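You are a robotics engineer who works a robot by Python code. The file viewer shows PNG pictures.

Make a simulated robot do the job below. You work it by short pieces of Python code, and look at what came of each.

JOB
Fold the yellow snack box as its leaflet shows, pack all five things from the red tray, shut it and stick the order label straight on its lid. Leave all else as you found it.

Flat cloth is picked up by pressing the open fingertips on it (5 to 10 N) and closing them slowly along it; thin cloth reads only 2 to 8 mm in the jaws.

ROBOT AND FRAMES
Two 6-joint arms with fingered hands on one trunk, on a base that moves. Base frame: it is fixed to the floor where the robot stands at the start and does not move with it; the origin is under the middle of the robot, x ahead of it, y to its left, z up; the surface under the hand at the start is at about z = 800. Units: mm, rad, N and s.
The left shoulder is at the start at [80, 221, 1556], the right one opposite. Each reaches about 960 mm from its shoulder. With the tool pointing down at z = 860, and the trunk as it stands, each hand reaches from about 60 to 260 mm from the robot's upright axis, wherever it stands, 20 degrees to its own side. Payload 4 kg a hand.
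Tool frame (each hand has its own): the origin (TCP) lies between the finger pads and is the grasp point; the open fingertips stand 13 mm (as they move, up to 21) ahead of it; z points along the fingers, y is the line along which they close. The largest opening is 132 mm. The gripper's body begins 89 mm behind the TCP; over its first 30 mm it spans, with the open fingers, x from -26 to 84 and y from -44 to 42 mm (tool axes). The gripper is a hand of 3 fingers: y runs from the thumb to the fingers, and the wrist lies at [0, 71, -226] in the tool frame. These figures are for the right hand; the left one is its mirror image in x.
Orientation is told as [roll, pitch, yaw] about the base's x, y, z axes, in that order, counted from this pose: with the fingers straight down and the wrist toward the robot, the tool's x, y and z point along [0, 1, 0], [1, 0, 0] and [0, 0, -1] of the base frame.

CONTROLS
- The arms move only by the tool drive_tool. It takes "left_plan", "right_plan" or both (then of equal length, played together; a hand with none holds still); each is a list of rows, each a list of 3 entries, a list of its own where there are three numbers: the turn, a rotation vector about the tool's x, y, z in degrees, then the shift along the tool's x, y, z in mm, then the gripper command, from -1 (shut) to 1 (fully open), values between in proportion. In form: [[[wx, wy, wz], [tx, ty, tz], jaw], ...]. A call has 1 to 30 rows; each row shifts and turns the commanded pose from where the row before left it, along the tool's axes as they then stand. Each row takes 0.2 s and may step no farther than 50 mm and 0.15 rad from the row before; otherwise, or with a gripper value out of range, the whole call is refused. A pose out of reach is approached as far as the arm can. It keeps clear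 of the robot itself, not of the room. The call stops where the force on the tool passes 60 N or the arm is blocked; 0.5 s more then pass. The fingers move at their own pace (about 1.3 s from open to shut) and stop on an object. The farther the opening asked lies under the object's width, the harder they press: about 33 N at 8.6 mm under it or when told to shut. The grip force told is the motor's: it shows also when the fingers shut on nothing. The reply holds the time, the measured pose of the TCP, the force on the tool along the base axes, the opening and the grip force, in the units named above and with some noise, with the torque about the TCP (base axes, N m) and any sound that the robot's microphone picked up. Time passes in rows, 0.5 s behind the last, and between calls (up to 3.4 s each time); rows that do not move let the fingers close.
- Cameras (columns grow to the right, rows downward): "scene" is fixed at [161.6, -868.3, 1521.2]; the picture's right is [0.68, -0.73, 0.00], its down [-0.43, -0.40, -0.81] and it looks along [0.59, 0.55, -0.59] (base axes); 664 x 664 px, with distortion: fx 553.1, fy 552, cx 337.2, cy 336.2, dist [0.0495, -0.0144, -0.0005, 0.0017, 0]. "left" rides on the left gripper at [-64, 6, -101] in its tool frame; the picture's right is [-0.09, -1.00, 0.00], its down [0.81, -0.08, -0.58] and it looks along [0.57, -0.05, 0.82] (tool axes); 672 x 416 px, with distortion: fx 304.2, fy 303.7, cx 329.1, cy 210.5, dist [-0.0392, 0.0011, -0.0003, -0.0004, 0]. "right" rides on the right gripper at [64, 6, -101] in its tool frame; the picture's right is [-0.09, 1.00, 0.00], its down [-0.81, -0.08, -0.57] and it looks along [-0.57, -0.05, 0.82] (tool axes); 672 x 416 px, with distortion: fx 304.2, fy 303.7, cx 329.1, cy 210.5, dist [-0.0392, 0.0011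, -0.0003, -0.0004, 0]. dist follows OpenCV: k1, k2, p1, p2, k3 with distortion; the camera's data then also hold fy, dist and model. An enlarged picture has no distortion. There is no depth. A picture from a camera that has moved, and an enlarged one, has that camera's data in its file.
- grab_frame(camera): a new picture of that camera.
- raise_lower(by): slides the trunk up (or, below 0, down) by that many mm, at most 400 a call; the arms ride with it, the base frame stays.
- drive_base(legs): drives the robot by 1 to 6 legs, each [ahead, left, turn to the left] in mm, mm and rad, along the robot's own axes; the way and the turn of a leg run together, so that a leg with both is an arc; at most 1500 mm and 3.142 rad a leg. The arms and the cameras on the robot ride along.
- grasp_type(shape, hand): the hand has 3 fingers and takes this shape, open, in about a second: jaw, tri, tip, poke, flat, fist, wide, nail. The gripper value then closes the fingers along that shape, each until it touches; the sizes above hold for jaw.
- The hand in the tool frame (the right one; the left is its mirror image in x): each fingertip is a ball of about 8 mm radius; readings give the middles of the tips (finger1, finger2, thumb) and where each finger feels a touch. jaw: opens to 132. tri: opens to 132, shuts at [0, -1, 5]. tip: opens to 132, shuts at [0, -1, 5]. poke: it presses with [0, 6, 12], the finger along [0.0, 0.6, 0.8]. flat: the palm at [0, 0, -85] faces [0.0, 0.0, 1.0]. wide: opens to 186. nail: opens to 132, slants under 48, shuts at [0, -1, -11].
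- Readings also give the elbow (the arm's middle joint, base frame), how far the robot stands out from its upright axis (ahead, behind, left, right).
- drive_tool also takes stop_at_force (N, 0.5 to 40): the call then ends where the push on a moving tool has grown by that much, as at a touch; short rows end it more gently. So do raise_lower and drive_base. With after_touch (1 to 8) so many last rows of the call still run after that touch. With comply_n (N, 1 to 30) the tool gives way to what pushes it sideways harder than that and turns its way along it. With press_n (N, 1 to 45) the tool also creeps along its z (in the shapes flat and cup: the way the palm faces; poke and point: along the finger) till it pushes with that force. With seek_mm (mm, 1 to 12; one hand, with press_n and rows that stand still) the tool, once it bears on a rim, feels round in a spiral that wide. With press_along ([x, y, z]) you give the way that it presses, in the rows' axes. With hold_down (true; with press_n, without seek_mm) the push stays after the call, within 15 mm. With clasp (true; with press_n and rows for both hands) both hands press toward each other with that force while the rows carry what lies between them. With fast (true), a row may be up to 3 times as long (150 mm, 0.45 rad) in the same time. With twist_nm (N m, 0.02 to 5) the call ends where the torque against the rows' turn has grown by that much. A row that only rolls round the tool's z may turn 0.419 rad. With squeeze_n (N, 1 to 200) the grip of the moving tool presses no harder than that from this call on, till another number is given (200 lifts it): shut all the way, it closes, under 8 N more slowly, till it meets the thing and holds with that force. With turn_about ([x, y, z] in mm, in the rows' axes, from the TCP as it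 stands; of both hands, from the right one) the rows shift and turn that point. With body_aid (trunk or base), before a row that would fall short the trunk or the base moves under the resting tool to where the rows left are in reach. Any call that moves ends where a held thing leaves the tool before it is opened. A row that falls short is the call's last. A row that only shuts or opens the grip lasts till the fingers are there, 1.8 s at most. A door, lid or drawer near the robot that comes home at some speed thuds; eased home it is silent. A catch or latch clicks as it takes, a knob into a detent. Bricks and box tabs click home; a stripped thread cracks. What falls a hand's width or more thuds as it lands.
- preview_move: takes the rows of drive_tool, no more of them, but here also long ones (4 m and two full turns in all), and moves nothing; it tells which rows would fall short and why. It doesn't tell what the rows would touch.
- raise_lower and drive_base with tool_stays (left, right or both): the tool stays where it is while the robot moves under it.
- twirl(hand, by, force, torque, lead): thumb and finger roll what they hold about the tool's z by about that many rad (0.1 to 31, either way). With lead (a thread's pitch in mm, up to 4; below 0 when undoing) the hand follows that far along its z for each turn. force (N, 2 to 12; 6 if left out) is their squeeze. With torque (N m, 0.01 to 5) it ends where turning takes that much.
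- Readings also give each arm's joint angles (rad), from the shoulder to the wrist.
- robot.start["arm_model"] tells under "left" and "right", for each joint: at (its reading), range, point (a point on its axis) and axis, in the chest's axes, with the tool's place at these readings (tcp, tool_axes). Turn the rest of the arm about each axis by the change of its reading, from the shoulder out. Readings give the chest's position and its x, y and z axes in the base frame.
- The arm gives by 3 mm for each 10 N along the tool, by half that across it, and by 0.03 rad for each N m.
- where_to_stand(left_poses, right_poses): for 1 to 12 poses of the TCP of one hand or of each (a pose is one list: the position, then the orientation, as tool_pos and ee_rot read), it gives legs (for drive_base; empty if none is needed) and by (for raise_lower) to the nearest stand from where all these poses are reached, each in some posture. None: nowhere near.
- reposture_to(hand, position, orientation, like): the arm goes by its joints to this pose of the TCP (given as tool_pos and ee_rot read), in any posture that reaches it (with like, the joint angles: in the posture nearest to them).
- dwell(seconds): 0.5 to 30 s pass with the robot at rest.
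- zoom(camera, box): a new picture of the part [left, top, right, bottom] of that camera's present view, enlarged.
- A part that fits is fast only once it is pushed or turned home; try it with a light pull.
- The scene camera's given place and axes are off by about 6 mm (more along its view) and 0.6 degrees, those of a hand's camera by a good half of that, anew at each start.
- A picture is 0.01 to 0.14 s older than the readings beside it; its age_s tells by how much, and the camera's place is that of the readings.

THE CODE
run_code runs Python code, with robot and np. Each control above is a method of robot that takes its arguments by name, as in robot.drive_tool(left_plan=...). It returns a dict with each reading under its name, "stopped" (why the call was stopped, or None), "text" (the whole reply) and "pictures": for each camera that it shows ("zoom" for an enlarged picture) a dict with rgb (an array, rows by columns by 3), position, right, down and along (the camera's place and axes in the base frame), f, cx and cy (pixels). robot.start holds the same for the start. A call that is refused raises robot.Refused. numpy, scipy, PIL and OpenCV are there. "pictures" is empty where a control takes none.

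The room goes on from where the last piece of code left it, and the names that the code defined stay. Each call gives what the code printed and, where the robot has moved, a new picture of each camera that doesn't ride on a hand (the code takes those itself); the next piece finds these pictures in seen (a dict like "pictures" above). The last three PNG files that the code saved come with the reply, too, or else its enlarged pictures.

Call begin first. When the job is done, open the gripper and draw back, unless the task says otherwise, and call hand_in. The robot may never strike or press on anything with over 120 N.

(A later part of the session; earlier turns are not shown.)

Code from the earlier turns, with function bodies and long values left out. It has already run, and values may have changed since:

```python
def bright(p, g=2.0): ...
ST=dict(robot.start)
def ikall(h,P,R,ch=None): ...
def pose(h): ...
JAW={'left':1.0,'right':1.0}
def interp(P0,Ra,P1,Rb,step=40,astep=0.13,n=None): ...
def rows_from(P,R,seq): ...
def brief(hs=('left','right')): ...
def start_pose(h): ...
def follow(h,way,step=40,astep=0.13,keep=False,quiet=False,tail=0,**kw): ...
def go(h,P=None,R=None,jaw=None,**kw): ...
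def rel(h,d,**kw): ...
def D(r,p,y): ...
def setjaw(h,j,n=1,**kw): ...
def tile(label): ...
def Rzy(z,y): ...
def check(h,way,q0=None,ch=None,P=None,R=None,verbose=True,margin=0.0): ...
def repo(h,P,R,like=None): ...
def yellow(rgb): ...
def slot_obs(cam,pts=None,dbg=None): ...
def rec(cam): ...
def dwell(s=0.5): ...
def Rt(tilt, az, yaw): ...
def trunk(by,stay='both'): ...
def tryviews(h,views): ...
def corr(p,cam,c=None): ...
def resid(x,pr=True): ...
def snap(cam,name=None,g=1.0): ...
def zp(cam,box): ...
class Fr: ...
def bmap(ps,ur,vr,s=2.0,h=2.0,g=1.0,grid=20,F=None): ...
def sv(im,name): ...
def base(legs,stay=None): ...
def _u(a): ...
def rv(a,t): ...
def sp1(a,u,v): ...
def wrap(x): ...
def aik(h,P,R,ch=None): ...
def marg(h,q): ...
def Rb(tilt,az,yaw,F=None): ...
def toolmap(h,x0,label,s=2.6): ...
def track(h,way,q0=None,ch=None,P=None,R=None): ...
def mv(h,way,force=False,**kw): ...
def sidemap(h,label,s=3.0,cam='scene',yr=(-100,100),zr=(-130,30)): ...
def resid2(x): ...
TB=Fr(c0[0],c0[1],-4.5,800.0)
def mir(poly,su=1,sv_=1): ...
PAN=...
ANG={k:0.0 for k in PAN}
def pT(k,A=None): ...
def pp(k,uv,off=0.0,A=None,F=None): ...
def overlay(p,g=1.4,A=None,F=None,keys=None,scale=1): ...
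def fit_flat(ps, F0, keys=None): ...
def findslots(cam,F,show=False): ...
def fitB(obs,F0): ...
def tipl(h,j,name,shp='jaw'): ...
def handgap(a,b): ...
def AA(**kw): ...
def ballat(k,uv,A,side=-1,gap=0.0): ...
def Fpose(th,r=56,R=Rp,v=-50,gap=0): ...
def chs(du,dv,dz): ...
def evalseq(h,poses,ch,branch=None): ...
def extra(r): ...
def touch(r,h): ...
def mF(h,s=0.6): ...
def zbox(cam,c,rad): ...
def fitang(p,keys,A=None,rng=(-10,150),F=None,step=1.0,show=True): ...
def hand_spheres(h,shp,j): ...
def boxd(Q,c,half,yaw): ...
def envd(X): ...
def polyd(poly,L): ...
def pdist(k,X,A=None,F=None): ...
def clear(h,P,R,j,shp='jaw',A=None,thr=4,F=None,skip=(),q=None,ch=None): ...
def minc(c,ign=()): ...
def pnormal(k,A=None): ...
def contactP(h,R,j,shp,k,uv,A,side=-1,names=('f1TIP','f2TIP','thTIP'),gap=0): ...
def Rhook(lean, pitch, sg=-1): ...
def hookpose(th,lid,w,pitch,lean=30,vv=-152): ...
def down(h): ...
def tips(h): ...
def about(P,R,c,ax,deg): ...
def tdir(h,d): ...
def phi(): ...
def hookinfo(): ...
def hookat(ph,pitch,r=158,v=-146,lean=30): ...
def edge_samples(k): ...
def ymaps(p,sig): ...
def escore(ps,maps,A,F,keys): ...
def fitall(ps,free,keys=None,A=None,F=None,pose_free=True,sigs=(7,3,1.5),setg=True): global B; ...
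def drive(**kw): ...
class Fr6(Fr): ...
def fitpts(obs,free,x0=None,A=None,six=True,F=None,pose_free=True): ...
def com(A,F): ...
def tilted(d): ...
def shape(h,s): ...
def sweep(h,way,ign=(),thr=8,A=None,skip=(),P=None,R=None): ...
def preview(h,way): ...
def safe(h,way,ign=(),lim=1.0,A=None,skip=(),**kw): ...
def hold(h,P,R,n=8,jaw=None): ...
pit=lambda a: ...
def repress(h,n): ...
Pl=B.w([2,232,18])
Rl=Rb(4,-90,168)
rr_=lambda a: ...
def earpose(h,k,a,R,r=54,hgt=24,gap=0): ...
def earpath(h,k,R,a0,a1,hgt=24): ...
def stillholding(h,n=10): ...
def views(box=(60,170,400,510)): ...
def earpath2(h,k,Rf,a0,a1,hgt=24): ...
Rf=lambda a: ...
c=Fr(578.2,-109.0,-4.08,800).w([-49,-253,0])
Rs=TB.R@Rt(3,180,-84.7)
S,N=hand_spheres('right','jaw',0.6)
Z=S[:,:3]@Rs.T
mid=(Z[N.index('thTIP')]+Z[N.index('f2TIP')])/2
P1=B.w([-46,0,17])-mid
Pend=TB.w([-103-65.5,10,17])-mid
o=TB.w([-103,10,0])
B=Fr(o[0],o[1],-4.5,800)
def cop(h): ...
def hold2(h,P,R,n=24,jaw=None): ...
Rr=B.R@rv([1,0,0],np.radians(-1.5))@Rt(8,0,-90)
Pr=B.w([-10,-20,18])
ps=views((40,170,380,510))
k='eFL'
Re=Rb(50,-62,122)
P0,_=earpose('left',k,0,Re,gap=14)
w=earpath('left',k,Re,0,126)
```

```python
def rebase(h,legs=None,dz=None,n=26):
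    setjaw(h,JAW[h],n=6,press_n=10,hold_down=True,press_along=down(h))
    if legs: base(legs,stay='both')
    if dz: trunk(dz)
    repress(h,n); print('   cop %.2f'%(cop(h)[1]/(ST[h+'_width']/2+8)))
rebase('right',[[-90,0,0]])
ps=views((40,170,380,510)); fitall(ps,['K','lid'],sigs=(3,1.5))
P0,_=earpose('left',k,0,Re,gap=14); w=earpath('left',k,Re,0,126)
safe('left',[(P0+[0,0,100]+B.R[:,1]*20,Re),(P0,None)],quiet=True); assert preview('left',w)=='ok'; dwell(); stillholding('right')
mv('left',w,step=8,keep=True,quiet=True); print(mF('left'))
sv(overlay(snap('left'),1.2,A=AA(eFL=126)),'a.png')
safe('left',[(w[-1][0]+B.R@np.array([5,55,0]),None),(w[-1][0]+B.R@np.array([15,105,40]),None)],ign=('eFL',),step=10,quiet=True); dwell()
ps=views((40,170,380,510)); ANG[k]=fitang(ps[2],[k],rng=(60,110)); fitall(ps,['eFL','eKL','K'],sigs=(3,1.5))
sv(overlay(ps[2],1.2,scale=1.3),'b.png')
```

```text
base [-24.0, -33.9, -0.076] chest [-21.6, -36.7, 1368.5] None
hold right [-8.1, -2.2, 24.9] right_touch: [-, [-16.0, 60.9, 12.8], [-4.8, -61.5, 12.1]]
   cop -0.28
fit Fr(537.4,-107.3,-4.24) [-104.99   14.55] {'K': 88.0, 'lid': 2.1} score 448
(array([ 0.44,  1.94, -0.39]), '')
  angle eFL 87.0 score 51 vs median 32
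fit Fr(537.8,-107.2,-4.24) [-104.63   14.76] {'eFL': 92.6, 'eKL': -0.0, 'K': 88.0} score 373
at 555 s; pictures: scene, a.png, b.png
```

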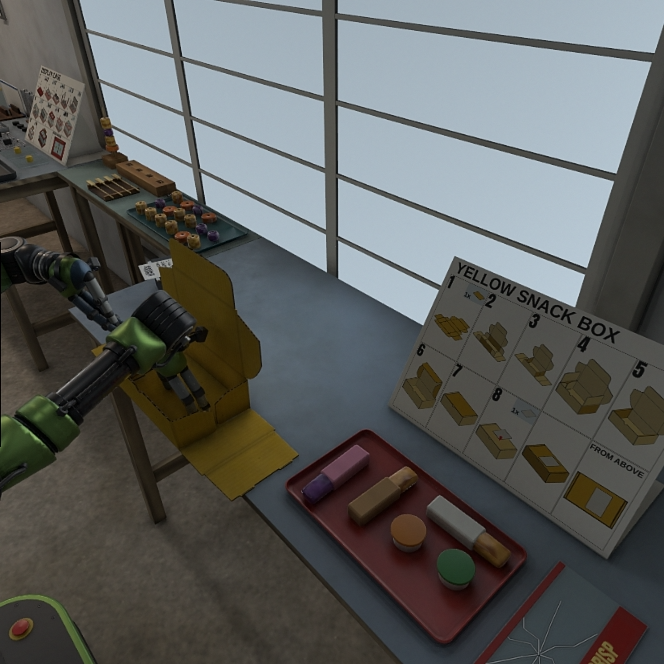

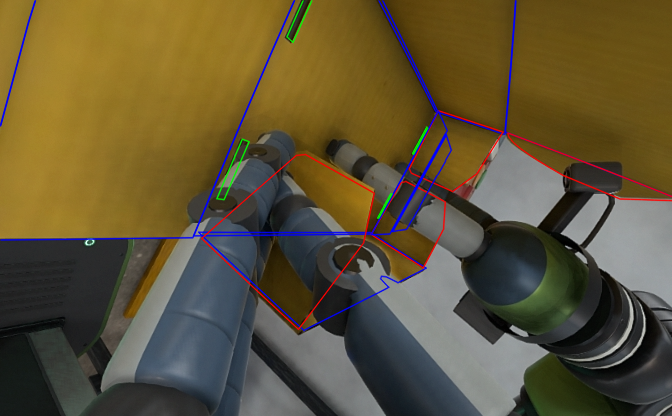

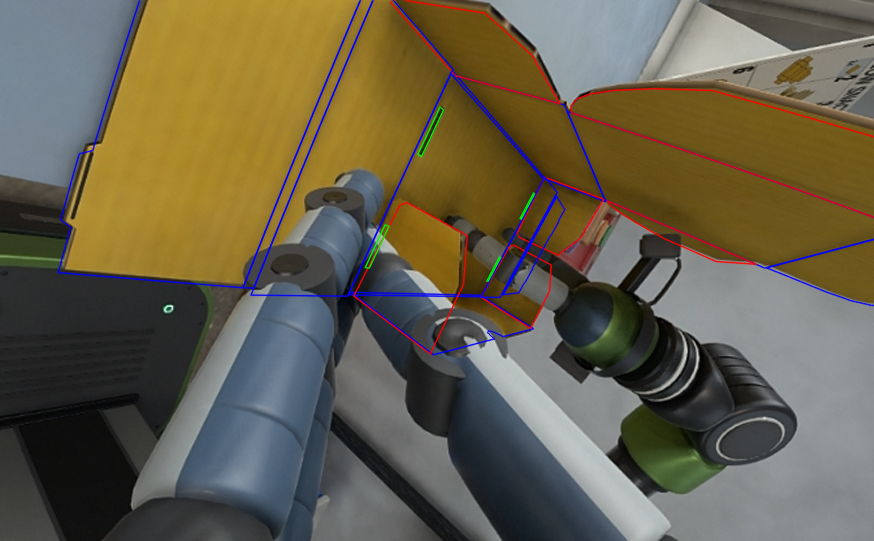

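```python
ANG['eFL']=89
k='eKL'; Rf=lambda a:Rb(np.interp(a,[20,75],[48,54]),np.interp(a,[25,75],[-90,-76]),np.interp(a,[25,75],[108,114]))
P0,Re=earpose('left',k,0,Rf(0),gap=9); w=earpath2('left',k,Rf,0,128)
for a,ww in zip(np.linspace(0,128,len(w))[::3],w[::3]): print(int(a),{k_:v for k_,v in clear('left',*ww,1,'flat',AA(eKL=a),thr=10).items() if not k_.startswith('eKL')},end=' ')
ap=[(P0+B.R@np.array([-60,55,35]),Re),(P0+B.R@np.array([0,45,22]),None),(P0,None)]
pv=preview('left',ap+w); print(pv)
if pv!='ok': rebase('right',[[60,0,0]]); ps=views((40,170,380,510)); fitall(ps,['K'],sigs=(3,1.5)); P0,Re=earpose('left',k,0,Rf(0),gap=9); w=earpath2('left',k,Rf,0,128)
safe('left',ap,quiet=True); assert preview('left',w)=='ok'; dwell(); stillholding('right')
mv('left',w,step=8,keep=True,quiet=True); print(mF('left'))
sv(overlay(snap('left'),1.2,A=AA(eKL=128)),'a.png')
safe('left',[(w[-1][0]+B.R@np.array([-5,55,0]),None),(w[-1][0]+B.R@np.array([-25,110,40]),None)],ign=('eKL','eFL'),step=10,quiet=True); dwell()
ps=views((40,170,380,510)); ANG[k]=fitang(ps[2],[k],rng=(60,110)); fitall(ps,['eFL','eKL','K'],sigs=(3,1.5))
sv(overlay(ps[2],1.2,scale=1.3),'b.png')
```

```text
0 {} 14 {} 29 {} 44 {} 59 {} 73 {} 88 {} 103 {} 118 {'eFL:f2m': 4.3, 'eFL:f2d': 6.5} left hand would fall short: row 5 (row 5: the arm is stretched; short by 9.0 mm and 0.0 rad; another posture of the arm reaches the last pose; with body_aid the robot looks for a place from which the rows are in reach)
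left fingertips at the last pose, as now bent (base frame): [[586.0, -15.0, 828.0], [563.0, -20.0, 830.0], [573.0, -6.0, 839.0]]
base [34.3, -40.5, -0.076] chest [38.3, -41.1, 1367.7] None
hold right [-0.9, -0.9, 25.1] right_touch: [-, [-16.0, 61.8, 12.0], [-5.0, -64.3, 12.1]]
   cop -0.18
fit Fr(538.1,-106.2,-4.36) [-104.33   15.73] {'K': 88.0} score 363
(array([0.13, 1.18, 0.23]), '')
  angle eKL 80.0 score 52 vs median 23
fit Fr(537.8,-106.2,-4.30) [-104.7   15.7] {'eFL': 94.6, 'eKL': 81.6, 'K': 88.7} score 398
at 573 s; pictures: scene, a.png, b.png
```

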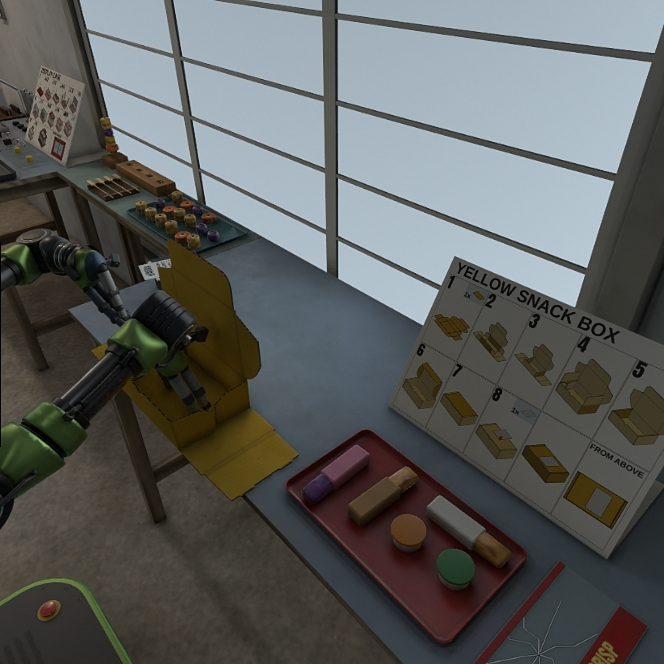

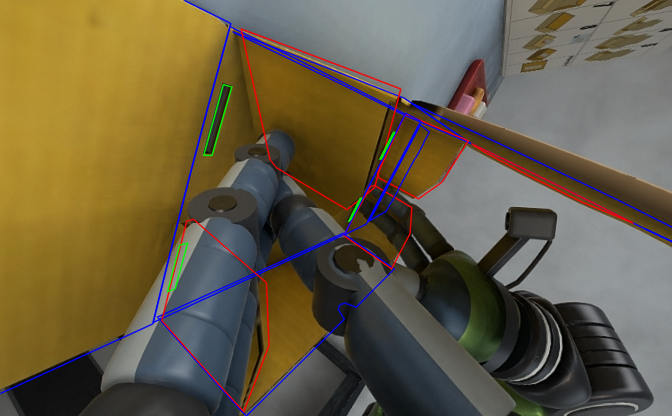

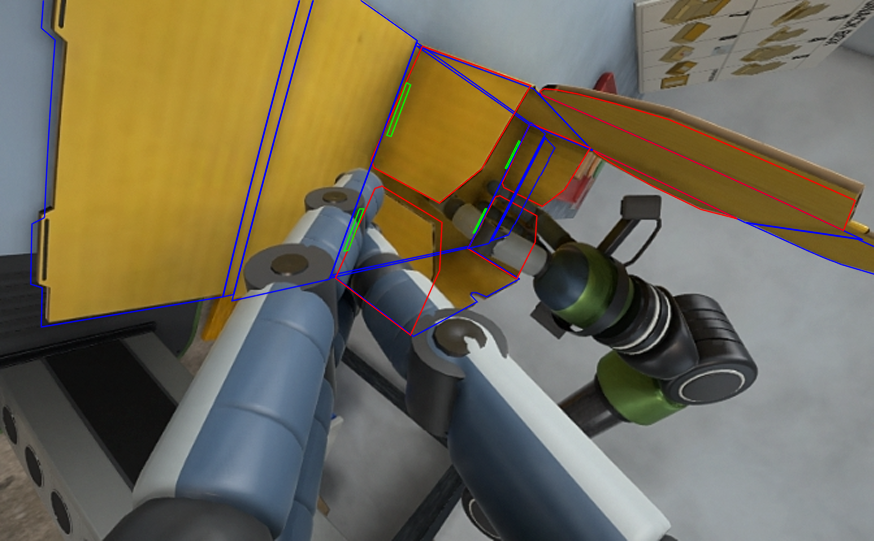

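```python
P0,Re=earpose('left',k,82,Rf(82),gap=10); w=earpath2('left',k,Rf,82,135)
safe('left',[(P0,Re)],quiet=True); dwell(); stillholding('right')
mv('left',w,step=8,keep=True,quiet=True); print(mF('left'))
safe('left',[(w[-1][0]+B.R@np.array([-5,55,0]),None),(w[-1][0]+B.R@np.array([-25,110,40]),None)],ign=('eKL','eFL'),step=10,quiet=True)
ANG.update(eKL=89,eFL=90)
safe('left',[(B.w([-30,200,120]),Rb(35,0,95))],quiet=True); shape('left','jaw')
safe('left',[(B.w([-20,150,140]),Rb(40,0,90))],quiet=True); dwell()
pz=zbox('left',B.w([0,115,30]),100); sv(overlay(pz,1.4,scale=1.3),'a.png'); sv(bright(pz,1.4),'b.png')
```

```text
(array([-0.33,  1.72,  0.15]), '')
at 587 s; pictures: scene, a.png, b.png
```

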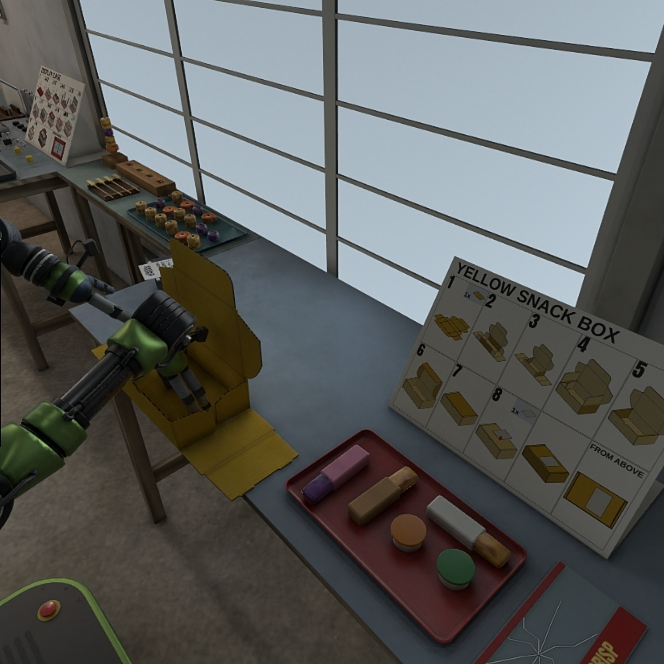

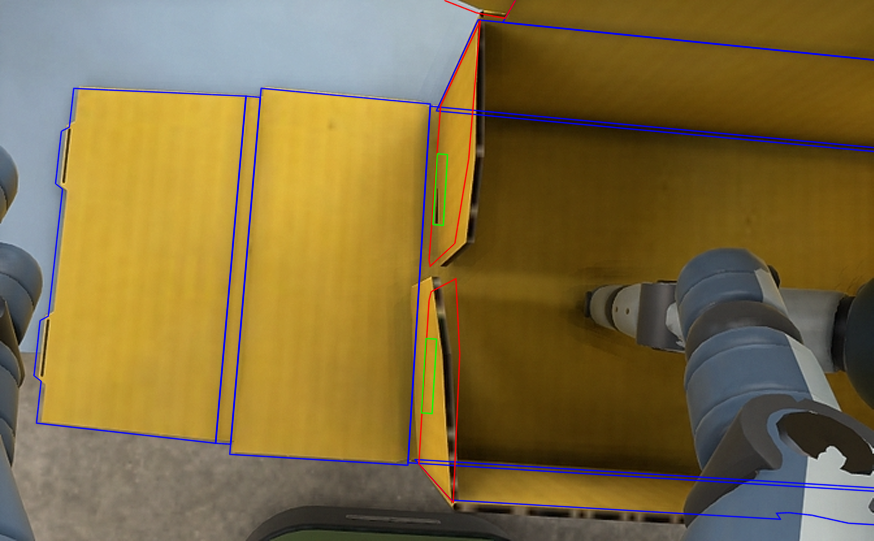

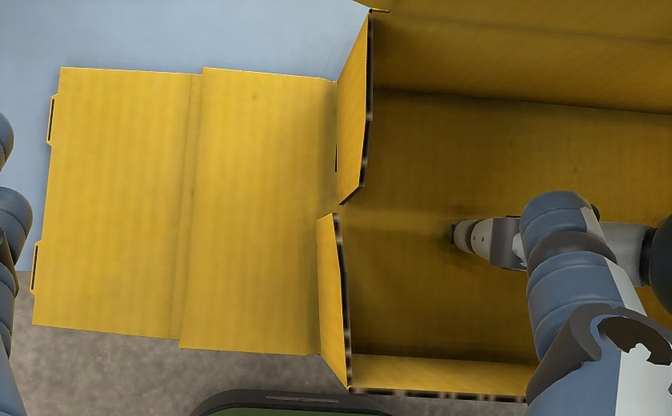

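```python
ANG.update(eKL=93.5,eFL=83)
k='eFL'; Re=Rb(50,-66,122)
safe('left',[(B.w([-40,230,120]),Re)],quiet=True); shape('left','flat')
P0,_=earpose('left',k,83,Re,gap=10); w=earpath('left',k,Re,83,131)
safe('left',[(P0+B.R@np.array([0,25,20]),Re),(P0,Re)],quiet=True); assert preview('left',w)=='ok'; dwell(); stillholding('right')
mv('left',w,step=8,keep=True,quiet=True); print(mF('left'))
safe('left',[(w[-1][0]+B.R@np.array([0,55,0]),None),(w[-1][0]+B.R@np.array([15,105,40]),None)],ign=('eKL','eFL'),step=10,quiet=True); dwell()
ANG.update(eFL=88)
rel('right',[0,0,14],quiet=True)
Pr=B.w([-2,-48,18]); Rr=Rb(0,0,-148)
safe('right',[(B.w([-12,-30,34]),Rb(5,0,-100),-0.3),(Pr+[0,0,14],Rr,-0.3)],quiet=True)
hold2('right',Pr,Rr,n=28)
ps=views((40,170,380,510)); fitall(ps,['eFL','eKL','K'],sigs=(3,1.5))
sv(overlay(ps[1],1.3,scale=1.3),'a.png'); sv(overlay(ps[2],1.3,scale=1.3),'b.png')
```

```text
(array([0.6 , 1.46, 0.  ]), '')
  STOP stopped in row 6 (right hand): the force on the tool changed by as much as was asked; the commanded pose now lies on the row's line, as far along as the tool got
hold right [-3.0, -2.4, 13.2] [[-23.0, -75.0, 13.0], [-36.0, -54.0, 13.0], [24.0, -31.0, 14.0]] right_touch: [[10.3, 30.4, 15.4], [-13.7, 31.6, 14.0], [-2.7, -35.0, 13.9]]
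   cop 0.65
   cop -0.30
hold right [-5.4, -3.5, 28.7] right_touch: [[11.3, 31.7, 14.1], [-12.3, 30.8, 13.6], [-0.6, -34.2, 13.0]]
   cop -0.10
fit Fr(538.5,-105.1,-4.30) [-104.04   16.88] {'eFL': 85.8, 'eKL': 91.7, 'K': 87.8} score 369
at 609 s; pictures: scene, a.png, b.png
```

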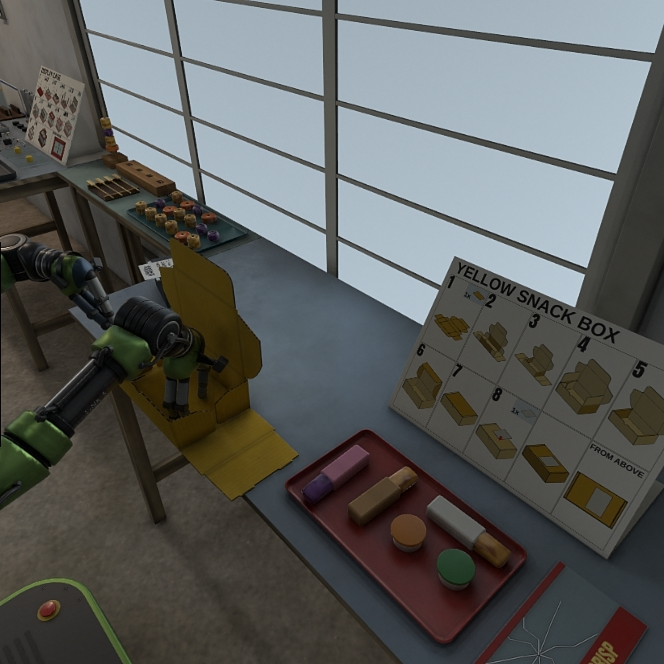

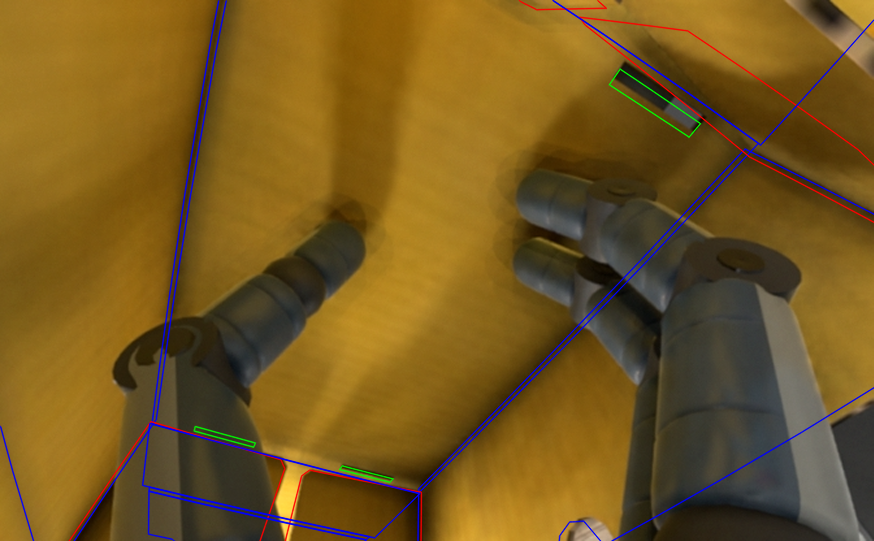

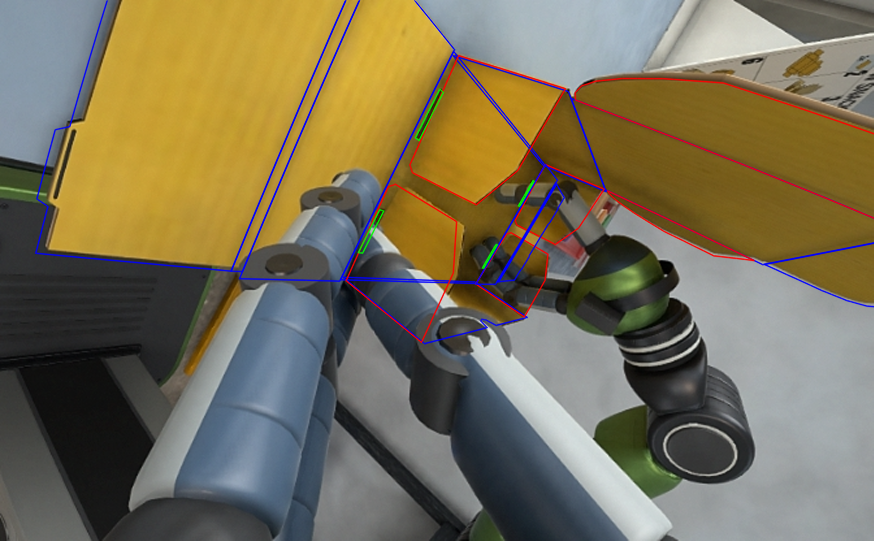

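```python
ANG.update(eFL=88,eKL=93)
rebase('right',[[-90,0,0]],n=28)
o=TB.w([-104.5,14.8,0]); B=Fr(o[0],o[1],-4.3,800)
def Spose(h,a,R,uu=-61,r=56,gap=0):
    sg=1 if h=='left' else -1; k='SL' if sg>0 else 'SR'
    return contactP(h,R,1,'flat',k,(uu,sg*(116.5+r)),AA(**{k:a}),names=('f1TIP','f2TIP'),gap=gap)[0],R
for tilt,az,yaw in((75,-10,90),(70,-15,100),(65,-15,90),(75,-20,110),(80,-15,90)):
    R=Rb(tilt,az,yaw); P0=Spose('left',0,R,gap=12)[0]
    w=[(P0+B.R@np.array([-45,0,90]),R),(P0+B.R@np.array([-45,0,0]),R),(P0,R)]+[Spose('left',a,R) for a in(0,30,60,88)]
    print(tilt,az,yaw,track('left',w)[:2],preview('left',w)[:130])
    print('   ',[clear('left',*Spose('left',a,R),1,'flat',AA(SL=a),thr=3) for a in(0,30,88)],clear('left',P0,R,1,'flat',thr=8))
```

```text
base [-52.4, -32.7, -0.078] chest [-52.4, -34.5, 1367.6] None
hold right [-7.7, -4.1, 28.2] right_touch: [[10.8, 33.2, 13.9], [-12.7, 33.0, 13.7], [-0.4, -37.3, 14.4]]
   cop -0.15
75 -10 90 (np.float64(0.6159545363119499), np.float64(0.11250869551258891)) ok
    [{'SL:f1m': 1.2, 'SL:f1d': -4.0, 'SL:f1TIP': 0.0}, {'SL:f1m': 2.6, 'SL:f1d': -1.2, 'SL:f1TIP': -0.0}, {'SL:f2d': 0.9, 'SL:f2TIP': 0.0, 'SL:thd': -0.6, 'SL:thTIP': 1.7, 'TL:f1TIP': 2.3, 'TL:thd': 1.0, 'TL:thTIP': 1.8, 'IL:f1TIP': 2.2, 'IL:thd': 2.2}] {'SL:f1m': 7.8, 'SL:f1d': 7.6}
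70 -15 100 (np.float64(0.6195049865023303), np.float64(0.11076603041967159)) ok
    [{'SL:f1m': -0.0, 'SL:f1d': -5.2, 'SL:f1TIP': 0.0}, {'SL:f1m': 1.4, 'SL:f1d': -1.7, 'SL:f1TIP': -0.0}, {'SL:f2d': 1.1, 'SL:f2TIP': 0.0}] {'SL:f1m': 5.8, 'SL:f1d': 6.2}
65 -15 90 (np.float64(0.6103959544038953), np.float64(0.08919915388949207)) ok
    [{'SL:f1m': -1.0, 'SL:f1d': -7.0, 'SL:f1TIP': 0.0}, {'SL:f1m': -0.5, 'SL:f1d': -3.2, 'SL:f1TIP': -0.0, 'TL:f1d': 1.8}, {'SL:f2d': 1.1, 'SL:f2TIP': 0.0, 'SL:thd': 1.6, 'TL:f1TIP': 2.7, 'TL:thd': 0.8, 'TL:thTIP': 2.9, 'IL:f1TIP': 2.8, 'IL:thd': 0.8}] {'SL:f1m': 3.3, 'SL:f1d': 4.0, 'TL:f1m': 7.9}
75 -20 110 (np.float64(0.6265973348054215), np.float64(0.12240249539867953)) ok
    [{'SL:f1m': 0.3, 'SL:f1d': -3.4, 'SL:f1TIP': 0.0}, {'SL:f1d': 0.1, 'SL:f1TIP': -0.0, 'SL:thd': 2.5, 'SL:thTIP': 2.7}, {'SL:f2d': 1.4, 'SL:f2TIP': 0.0}] {}
80 -15 90 (np.float64(0.6159730957791116), np.float64(0.10999748747101634)) ok
    [{'SL:f1m': 1.6, 'SL:f1d': -2.5, 'SL:f1TIP': 0.0}, {'SL:f1d': 0.2, 'SL:f1TIP': -0.0}, {'SL:f2d': 1.2, 'SL:f2TIP': 0.0, 'SL:thd': 2.4}] {}
at 616 s; pictures: scene
```

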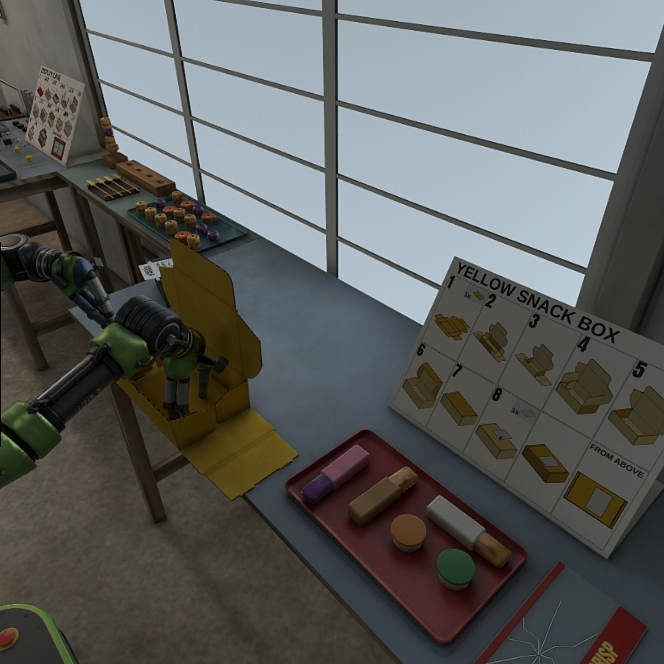

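```python
RS=Rb(75,-20,110); P0=Spose('left',0,RS,gap=12)[0]
Sp=lambda h,a,R,gap=0:Spose(h,a,R,uu=np.interp(a,[15,45],[-61,-45]),r=np.interp(a,[50,75],[56,43]),gap=gap)
safe('left',[(B.w([-110,230,110]),Rb(60,-35,115)),(P0+B.R@np.array([-45,0,70]),RS),(P0+B.R@np.array([-45,0,0]),RS)],quiet=True); dwell()
safe('left',[(P0,RS)],step=8,quiet=True); dwell(); stillholding('right')
sv(overlay(snap('left'),1.3),'a.png')
for a0,a1 in((0,30),(30,60)):
    mv('left',[Sp('left',a,RS) for a in np.arange(a0,a1+.1,3)],step=6,keep=True,quiet=True); print(a1,mF('left'),ST['right_force'],ST['right_tool_pos'])
ps=views((40,170,380,510)); A2,F2=fitall(ps,['SL','IL'],A=AA(SL=60),sigs=(4,2,1.5),setg=False)
sv(overlay(ps[2],1.3,scale=1.3,A=A2,F=F2),'b.png'); sv(overlay(ps[0],1.8,A=A2,F=F2),'c.png')
```

```text
Traceback (most recent call last):
  File "code86", line 4, in <module>
    safe('left',[(B.w([-110,230,110]),Rb(60,-35,115)),(P0+B.R@np.array([-45,0,70]),RS),(P0+B.R@np.array([-45,0,0]),RS)],quiet=True); dwell()
    ~~~~^^^^^^^^^^^^^^^^^^^^^^^^^^^^^^^^^^^^^^^^^^^^^^^^^^^^^^^^^^^^^^^^^^^^^^^^^^^^^^^^^^^^^^^^^^^^^^^^^^^^^^^^^^^^^^^^^^^^^^^^^^^
  File "code56", line 28, in safe
    if (w and min(w.values())<lim) or hg[0]<8 or pv!='ok': raise RuntimeError('not safe: %s %s %s'%(w,hg,pv))
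                                                           ^^^^^^^^^^^^^^^^^^^^^^^^^^^^^^^^^^^^^^^^^^^^^^^^^^
RuntimeError: not safe: {} (np.float64(191.8), 'f1TIP', 'clamp') left hand would fall short: row 4, 5, 6 (row 4: the arm would meet the robot's body; short by 37.0 mm and 0.157 rad; another posture of the arm reaches the last pose; with body_aid the robot looks for a place from which the rows are in reach)
left fingertips at the last pose, as now bent (base frame): [[445.0, 72.0, 779.0], [434.0, 60.0, 762.0], [426.0, 71.0, 776.0]]
at 616 s; pictures: scene
```

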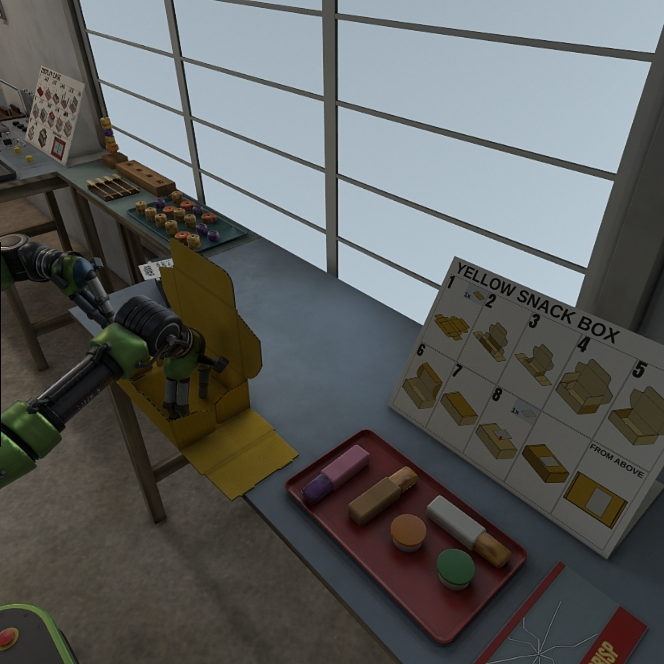

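```python
safe('left',[(P0+B.R@np.array([-45,0,90]),RS),(P0+B.R@np.array([-45,0,0]),RS)],quiet=True); dwell()
safe('left',[(P0,RS)],step=8,quiet=True); dwell(); stillholding('right')
sv(overlay(snap('left'),1.3),'a.png')
for a0,a1 in((0,30),(30,60)):
    mv('left',[Sp('left',a,RS) for a in np.arange(a0,a1+.1,3)],step=6,keep=True,quiet=True); print(a1,mF('left'),ST['right_force'],ST['right_tool_pos'])
ps=views((40,170,380,510)); A2,F2=fitall(ps,['SL','IL'],A=AA(SL=60),sigs=(4,2,1.5),setg=False)
sv(overlay(ps[2],1.3,scale=1.3,A=A2,F=F2),'b.png'); sv(overlay(ps[0],1.8,A=A2,F=F2),'c.png')
```

```text
30 (array([-3.51,  1.19, -2.48]), '') [-3.9, -0.9, 27.0] [533.6, -154.5, 817.3]
60 (array([0.32, 1.57, 0.4 ]), 'left_touch: [-, -, [4.5, 14.2, -14.5]]') [-1.2, -1.1, 27.7] [533.2, -153.1, 816.4]
fit Fr(539.8,-107.1,-4.90) [-102.57   14.95] {'SL': 59.3, 'IL': 3.3} score 360
at 630 s; pictures: scene, a.png, b.png, c.png
```

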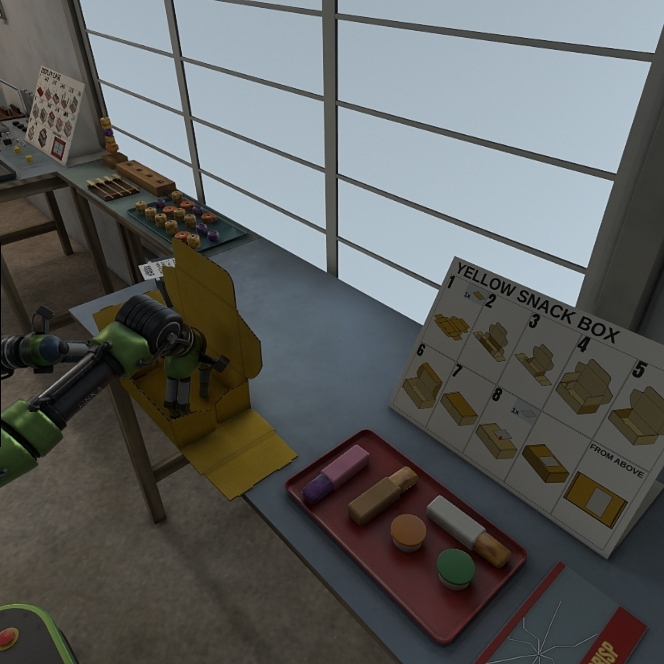

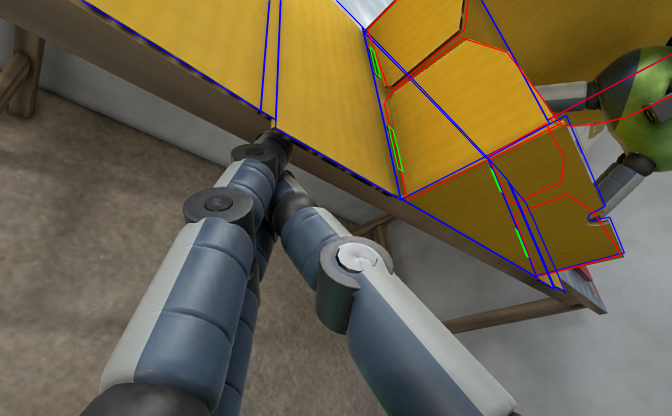

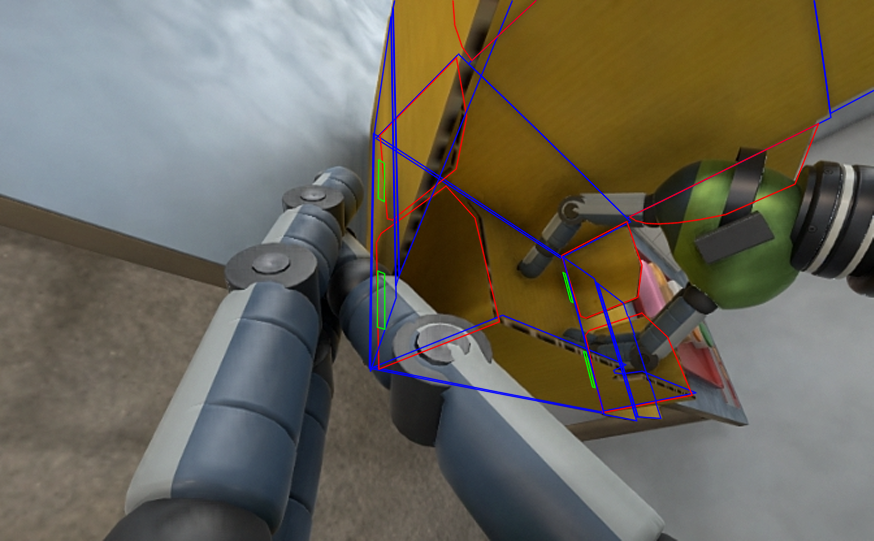

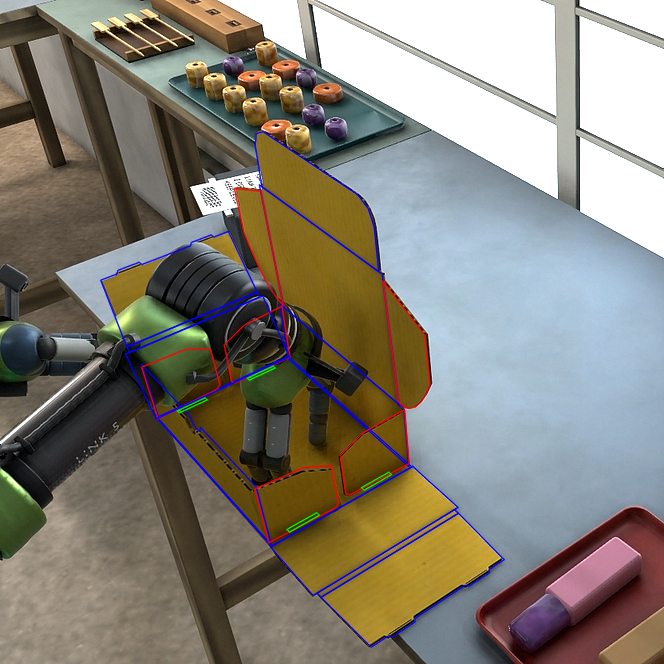

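```python
B=F2
RSf=lambda a:Rb(75,np.interp(a,[60,80],[-20,-42]),np.interp(a,[60,80],[110,105]))
w=[Sp('left',a,RSf(a)) for a in np.arange(62,89.1,3)]
print([clear('left',*Sp('left',a,RSf(a)),1,'flat',AA(SL=a),thr=4) for a in(70,80,89)],preview('left',w))
mv('left',w,step=6,keep=True,quiet=True); print(mF('left'),ST['right_force'])
ps=views((40,170,380,510)); sv(overlay(ps[2],1.3,scale=1.3,A=AA(SL=89)),'a.png'); sv(overlay(ps[0],1.8,A=AA(SL=89)),'b.png')
w2=[Sp('left',a,RSf(80),gap=g) for a,g in((80,0),(70,0),(60,2),(52,8))]
mv('left',w2,step=8,quiet=True); dwell()
ps=views((40,170,380,510)); fitall(ps,['SL','IL'],A=AA(SL=58),sigs=(4,2,1.5)); sv(overlay(ps[2],1.3),'c.png')
```

```text
[{'SL:f2d': 1.6, 'SL:f2TIP': 0.0, 'SL:thm': 3.3, 'SL:thd': 3.8, 'TL:thm': 1.7, 'TL:thd': 3.5, 'IL:thm': 1.7, 'IL:thd': 4.0}, {'SL:f2d': 2.3, 'SL:f2TIP': 0.0}, {'eFL:f2TIP': 2.7, 'SL:f2d': 2.4, 'SL:f2TIP': 0.0}] ok
(array([ 0.34,  2.29, -0.37]), '') [-1.4, -2.9, 27.5]
fit Fr(540.5,-105.8,-4.90) [-102.05   16.37] {'SL': 45.7, 'IL': 10.6} score 333
at 635 s; pictures: scene, a.png, b.png, c.png
```

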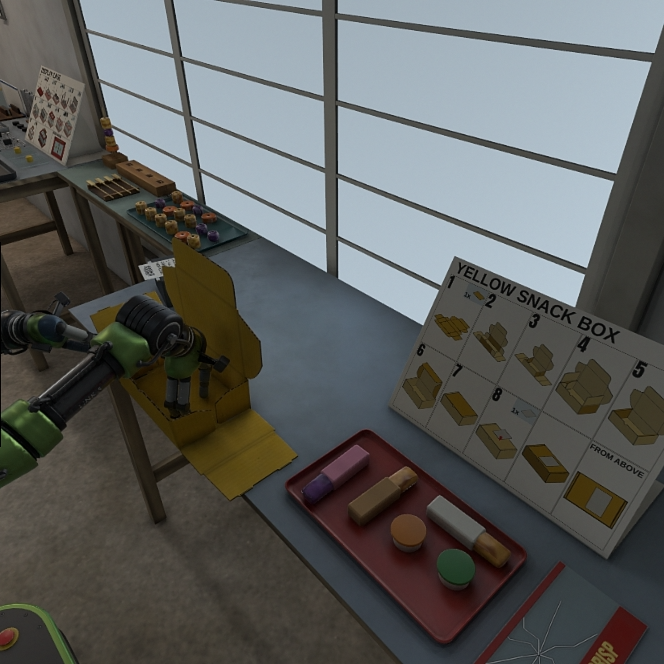

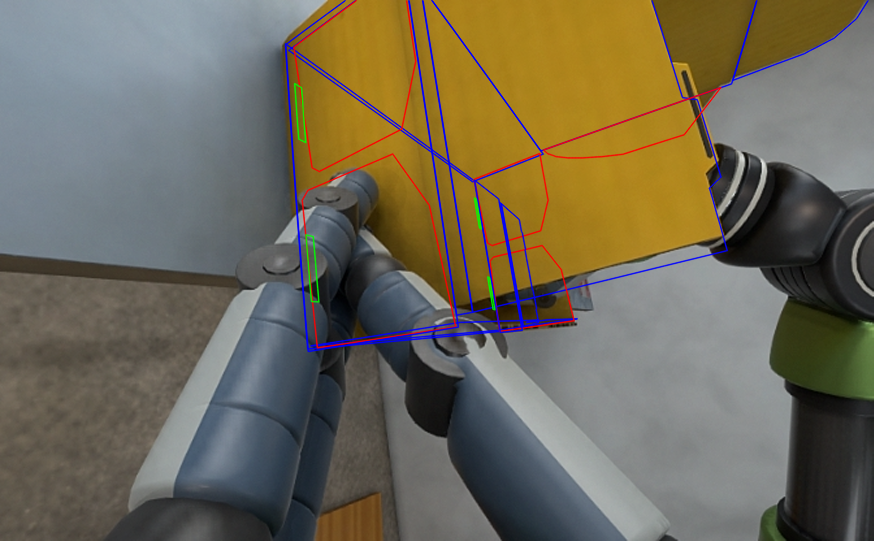

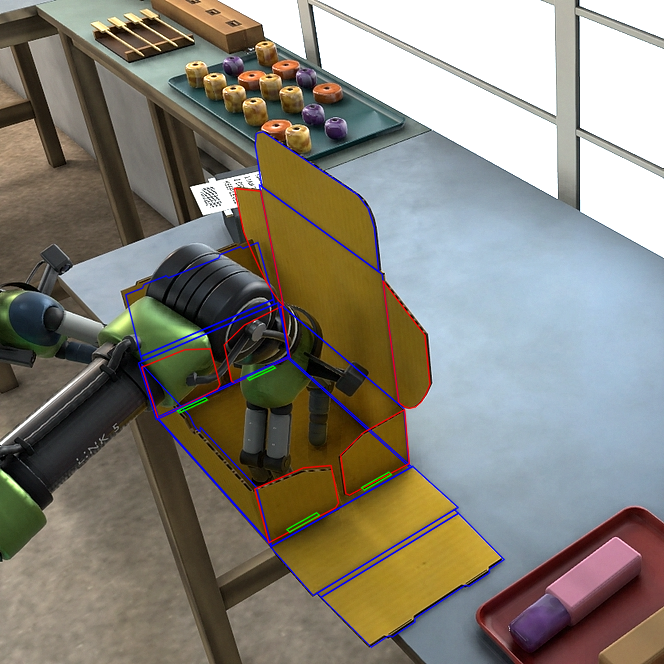

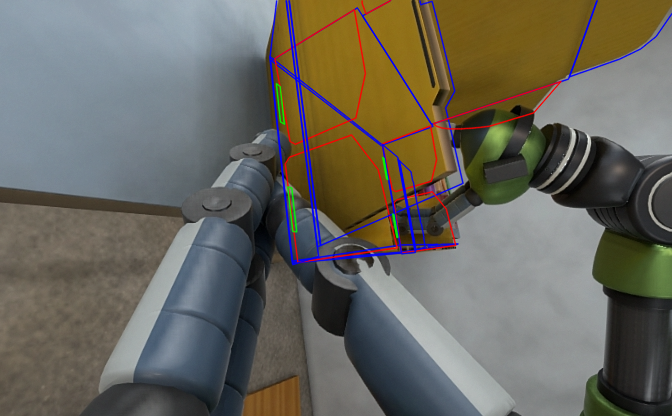

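```python
ANG.update(SL=50,IL=2)
P,R=pose('left')
safe('left',[(P+B.R@np.array([-45,25,-5]),None),(P+B.R@np.array([-80,25,20]),Rb(70,-20,105)),(B.w([-150,190,170]),Rb(45,0,95))],lim=-1,quiet=True)
shape('left','jaw'); setjaw('left',-0.3)
rel('right',[0,0,15],quiet=True)
safe('right',[(B.w([-5,-48,110]),None),(B.w([-70,-200,130]),Rb(35,0,-110))],quiet=True)
base([[0,-45,0]],stay='both'); shape('right','jaw'); shape('right','flat')
ps=views((40,170,380,510)); fitall(ps,['SL','IL','K'],sigs=(4,2,1.5))
sv(overlay(ps[0],1.8,scale=1.3),'a.png')
Pl=B.w([-2,48,18]); Rl=Rb(0,0,148)
w=[(B.w([-60,60,150]),Rb(15,0,120)),(Pl+[0,0,100],Rl),(Pl+[0,0,14],Rl)]
print(sweep('left',w),preview('left',w))
```

```text
Traceback (most recent call last):
  File "code89", line 4, in <module>
    safe('left',[(P+B.R@np.array([-45,25,-5]),None),(P+B.R@np.array([-80,25,20]),Rb(70,-20,105)),(B.w([-150,190,170]),Rb(45,0,95))],lim=-1,quiet=True)
    ~~~~^^^^^^^^^^^^^^^^^^^^^^^^^^^^^^^^^^^^^^^^^^^^^^^^^^^^^^^^^^^^^^^^^^^^^^^^^^^^^^^^^^^^^^^^^^^^^^^^^^^^^^^^^^^^^^^^^^^^^^^^^^^^^^^^^^^^^^^^^^^^^^
  File "code56", line 28, in safe
    if (w and min(w.values())<lim) or hg[0]<8 or pv!='ok': raise RuntimeError('not safe: %s %s %s'%(w,hg,pv))
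                                                           ^^^^^^^^^^^^^^^^^^^^^^^^^^^^^^^^^^^^^^^^^^^^^^^^^^
RuntimeError: not safe: {'IL:thm': 5.6, 'IL:thd': 7.5} (np.float64(180.7), 'f2TIP', 'clamp') left hand would fall short: row 3, 4, 5, 6 (row 3: the arm would meet the robot's body; short by 4.0 mm and 0.035 rad; another posture of the arm reaches the last pose; with body_aid the robot looks for a place from which the rows are in reach)
left fingertips at the last pose, as now bent (base frame): [[427.0, 122.0, 966.0], [411.0, 123.0, 948.0], [407.0, 122.0, 969.0]]
at 635 s; pictures: scene
```

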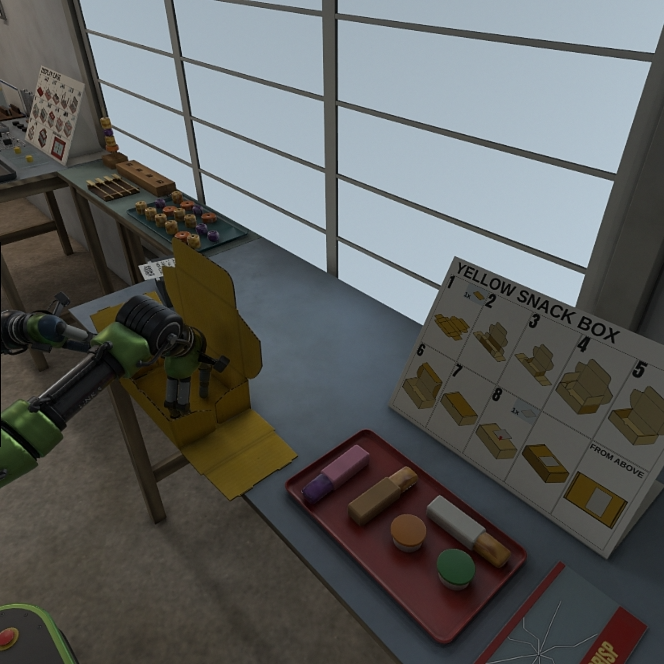

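```python
def pick(h,cands,**kw):
    errs=[]
    for w in cands:
        try: return safe(h,w,**kw)
        except RuntimeError as e:
            if not str(e).startswith(('not safe','path not ok')): raise
            errs.append(str(e)[:230])
    raise RuntimeError('\n'.join(errs))
pick('left',[[(P+B.R@np.array([-40,12,-8]),None),(P+B.R@np.array([-65,0,0]),Rb(62,-15,100)),(B.w([-125,120,70]),Rb(45,0,95)),(B.w([-110,90,160]),Rb(25,0,100))]],lim=-1,quiet=True)
shape('left','jaw'); setjaw('left',-0.3)
rel('right',[0,0,15],quiet=True)
pick('right',[[(B.w([-5,-48,110]),None),(B.w([-60,-190,130]),Rb(35,0,-110))]],quiet=True)
base([[0,-45,0]],stay='both'); shape('right','jaw'); shape('right','flat')
ps=views((40,170,380,510)); fitall(ps,['SL','IL','K'],sigs=(4,2,1.5))
sv(overlay(ps[0],1.8,scale=1.3),'a.png')
Pl=B.w([-2,48,18]); Rl=Rb(0,0,148)
w=[(B.w([-50,60,130]),Rb(10,0,125)),(Pl+[0,0,100],Rl),(Pl+[0,0,14],Rl)]
print(sweep('left',w),preview('left',w))
```

```text
base [-56.8, -79.0, -0.084] chest [-53.8, -78.2, 1367.7] None
fit Fr(540.2,-106.8,-5.04) [-102.28   15.29] {'SL': 54.1, 'IL': -8.2, 'K': 87.8} score 434
({}, (np.float64(154.3), 'clamp', 'body')) ok
at 649 s; pictures: scene, a.png
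```

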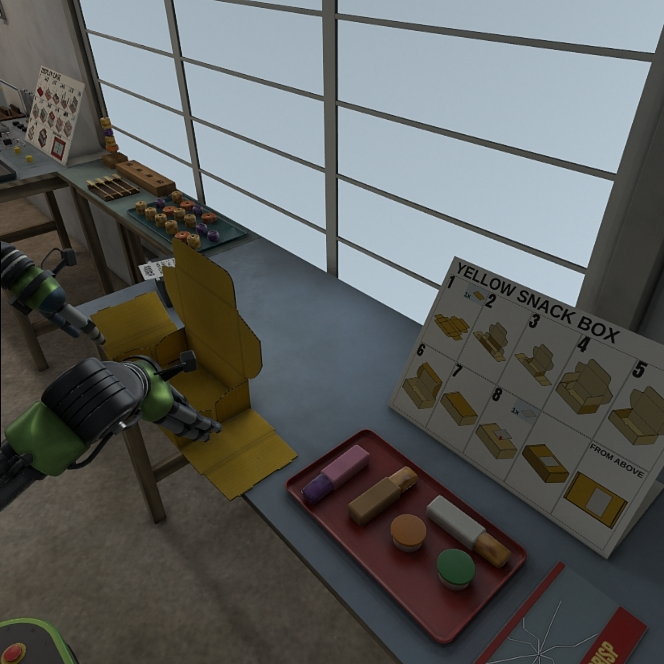

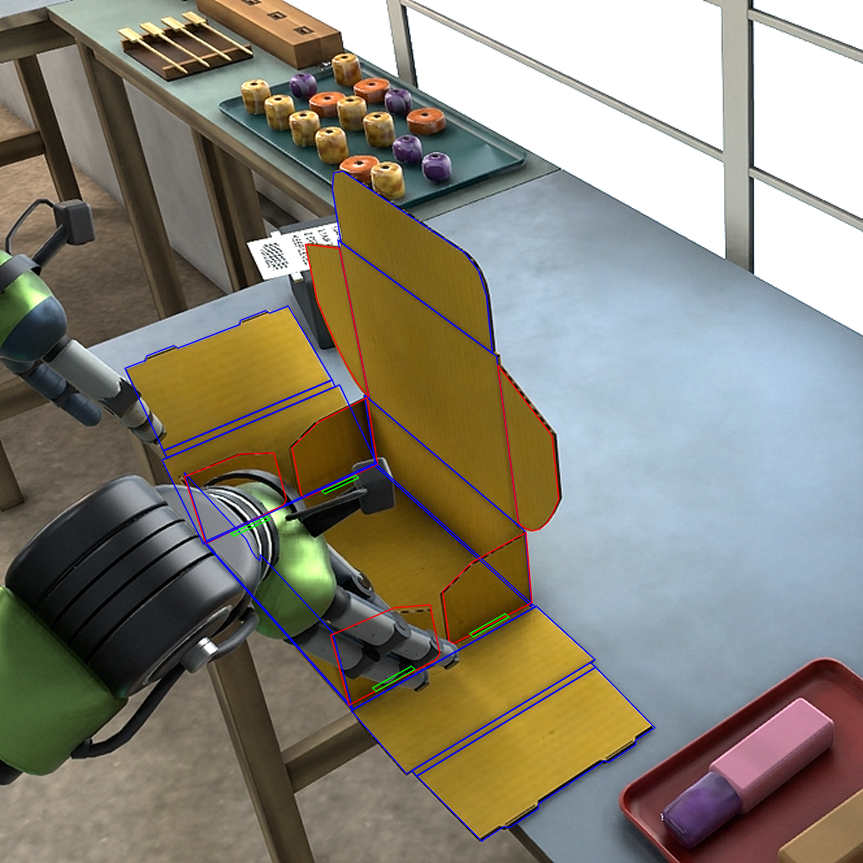

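```python
ANG.update(SL=50,IL=0)
safe('left',w,quiet=True); hold2('left',Pl,Rl,n=28)
RS=Rb(75,20,-110); P0=Spose('right',0,RS,gap=12)[0]
pick('right',[[(P0+B.R@np.array([-45,0,90]),RS),(P0+B.R@np.array([-45,0,0]),RS)],[(P0+B.R@np.array([-40,15,90]),Rb(65,10,-105)),(P0+B.R@np.array([-35,10,0]),Rb(70,12,-105))]],quiet=True); dwell()
ps=views((40,170,380,510)); fitall(ps,['K'],sigs=(3,1.5)); P0=Spose('right',0,RS,gap=12)[0]
safe('right',[(P0,RS)],step=8,quiet=True); dwell(); stillholding('left')
sv(overlay(snap('right'),1.3),'a.png')
RSf=lambda a:Rb(75,np.interp(a,[35,70],[20,42]),np.interp(a,[35,70],[-110,-105]))
wS=[Sp('right',a,RSf(a)) for a in np.arange(0,90.1,3)]; print(preview('right',wS))
```

```text
STOP stopped in row 6 (left hand): the force on the tool changed by as much as was asked; the commanded pose now lies on the row's line, as far along as the tool got
hold left [-2.4, 2.9, 15.6] [[-22.0, 74.0, 13.0], [-34.0, 54.0, 13.0], [26.0, 30.0, 15.0]] left_touch: [[-10.4, 31.9, 14.7], [12.6, 32.1, 14.5], [1.2, -34.2, 14.0]]
   cop 0.41
hold left [-5.5, 4.7, 28.7] left_touch: [[-10.8, 30.8, 12.9], [12.2, 32.1, 13.8], [1.0, -35.0, 13.5]]
   cop 0.44
fit Fr(539.8,-108.1,-5.04) [-102.55   13.95] {'K': 87.8} score 319
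ok
at 665 s; pictures: scene, a.png
```

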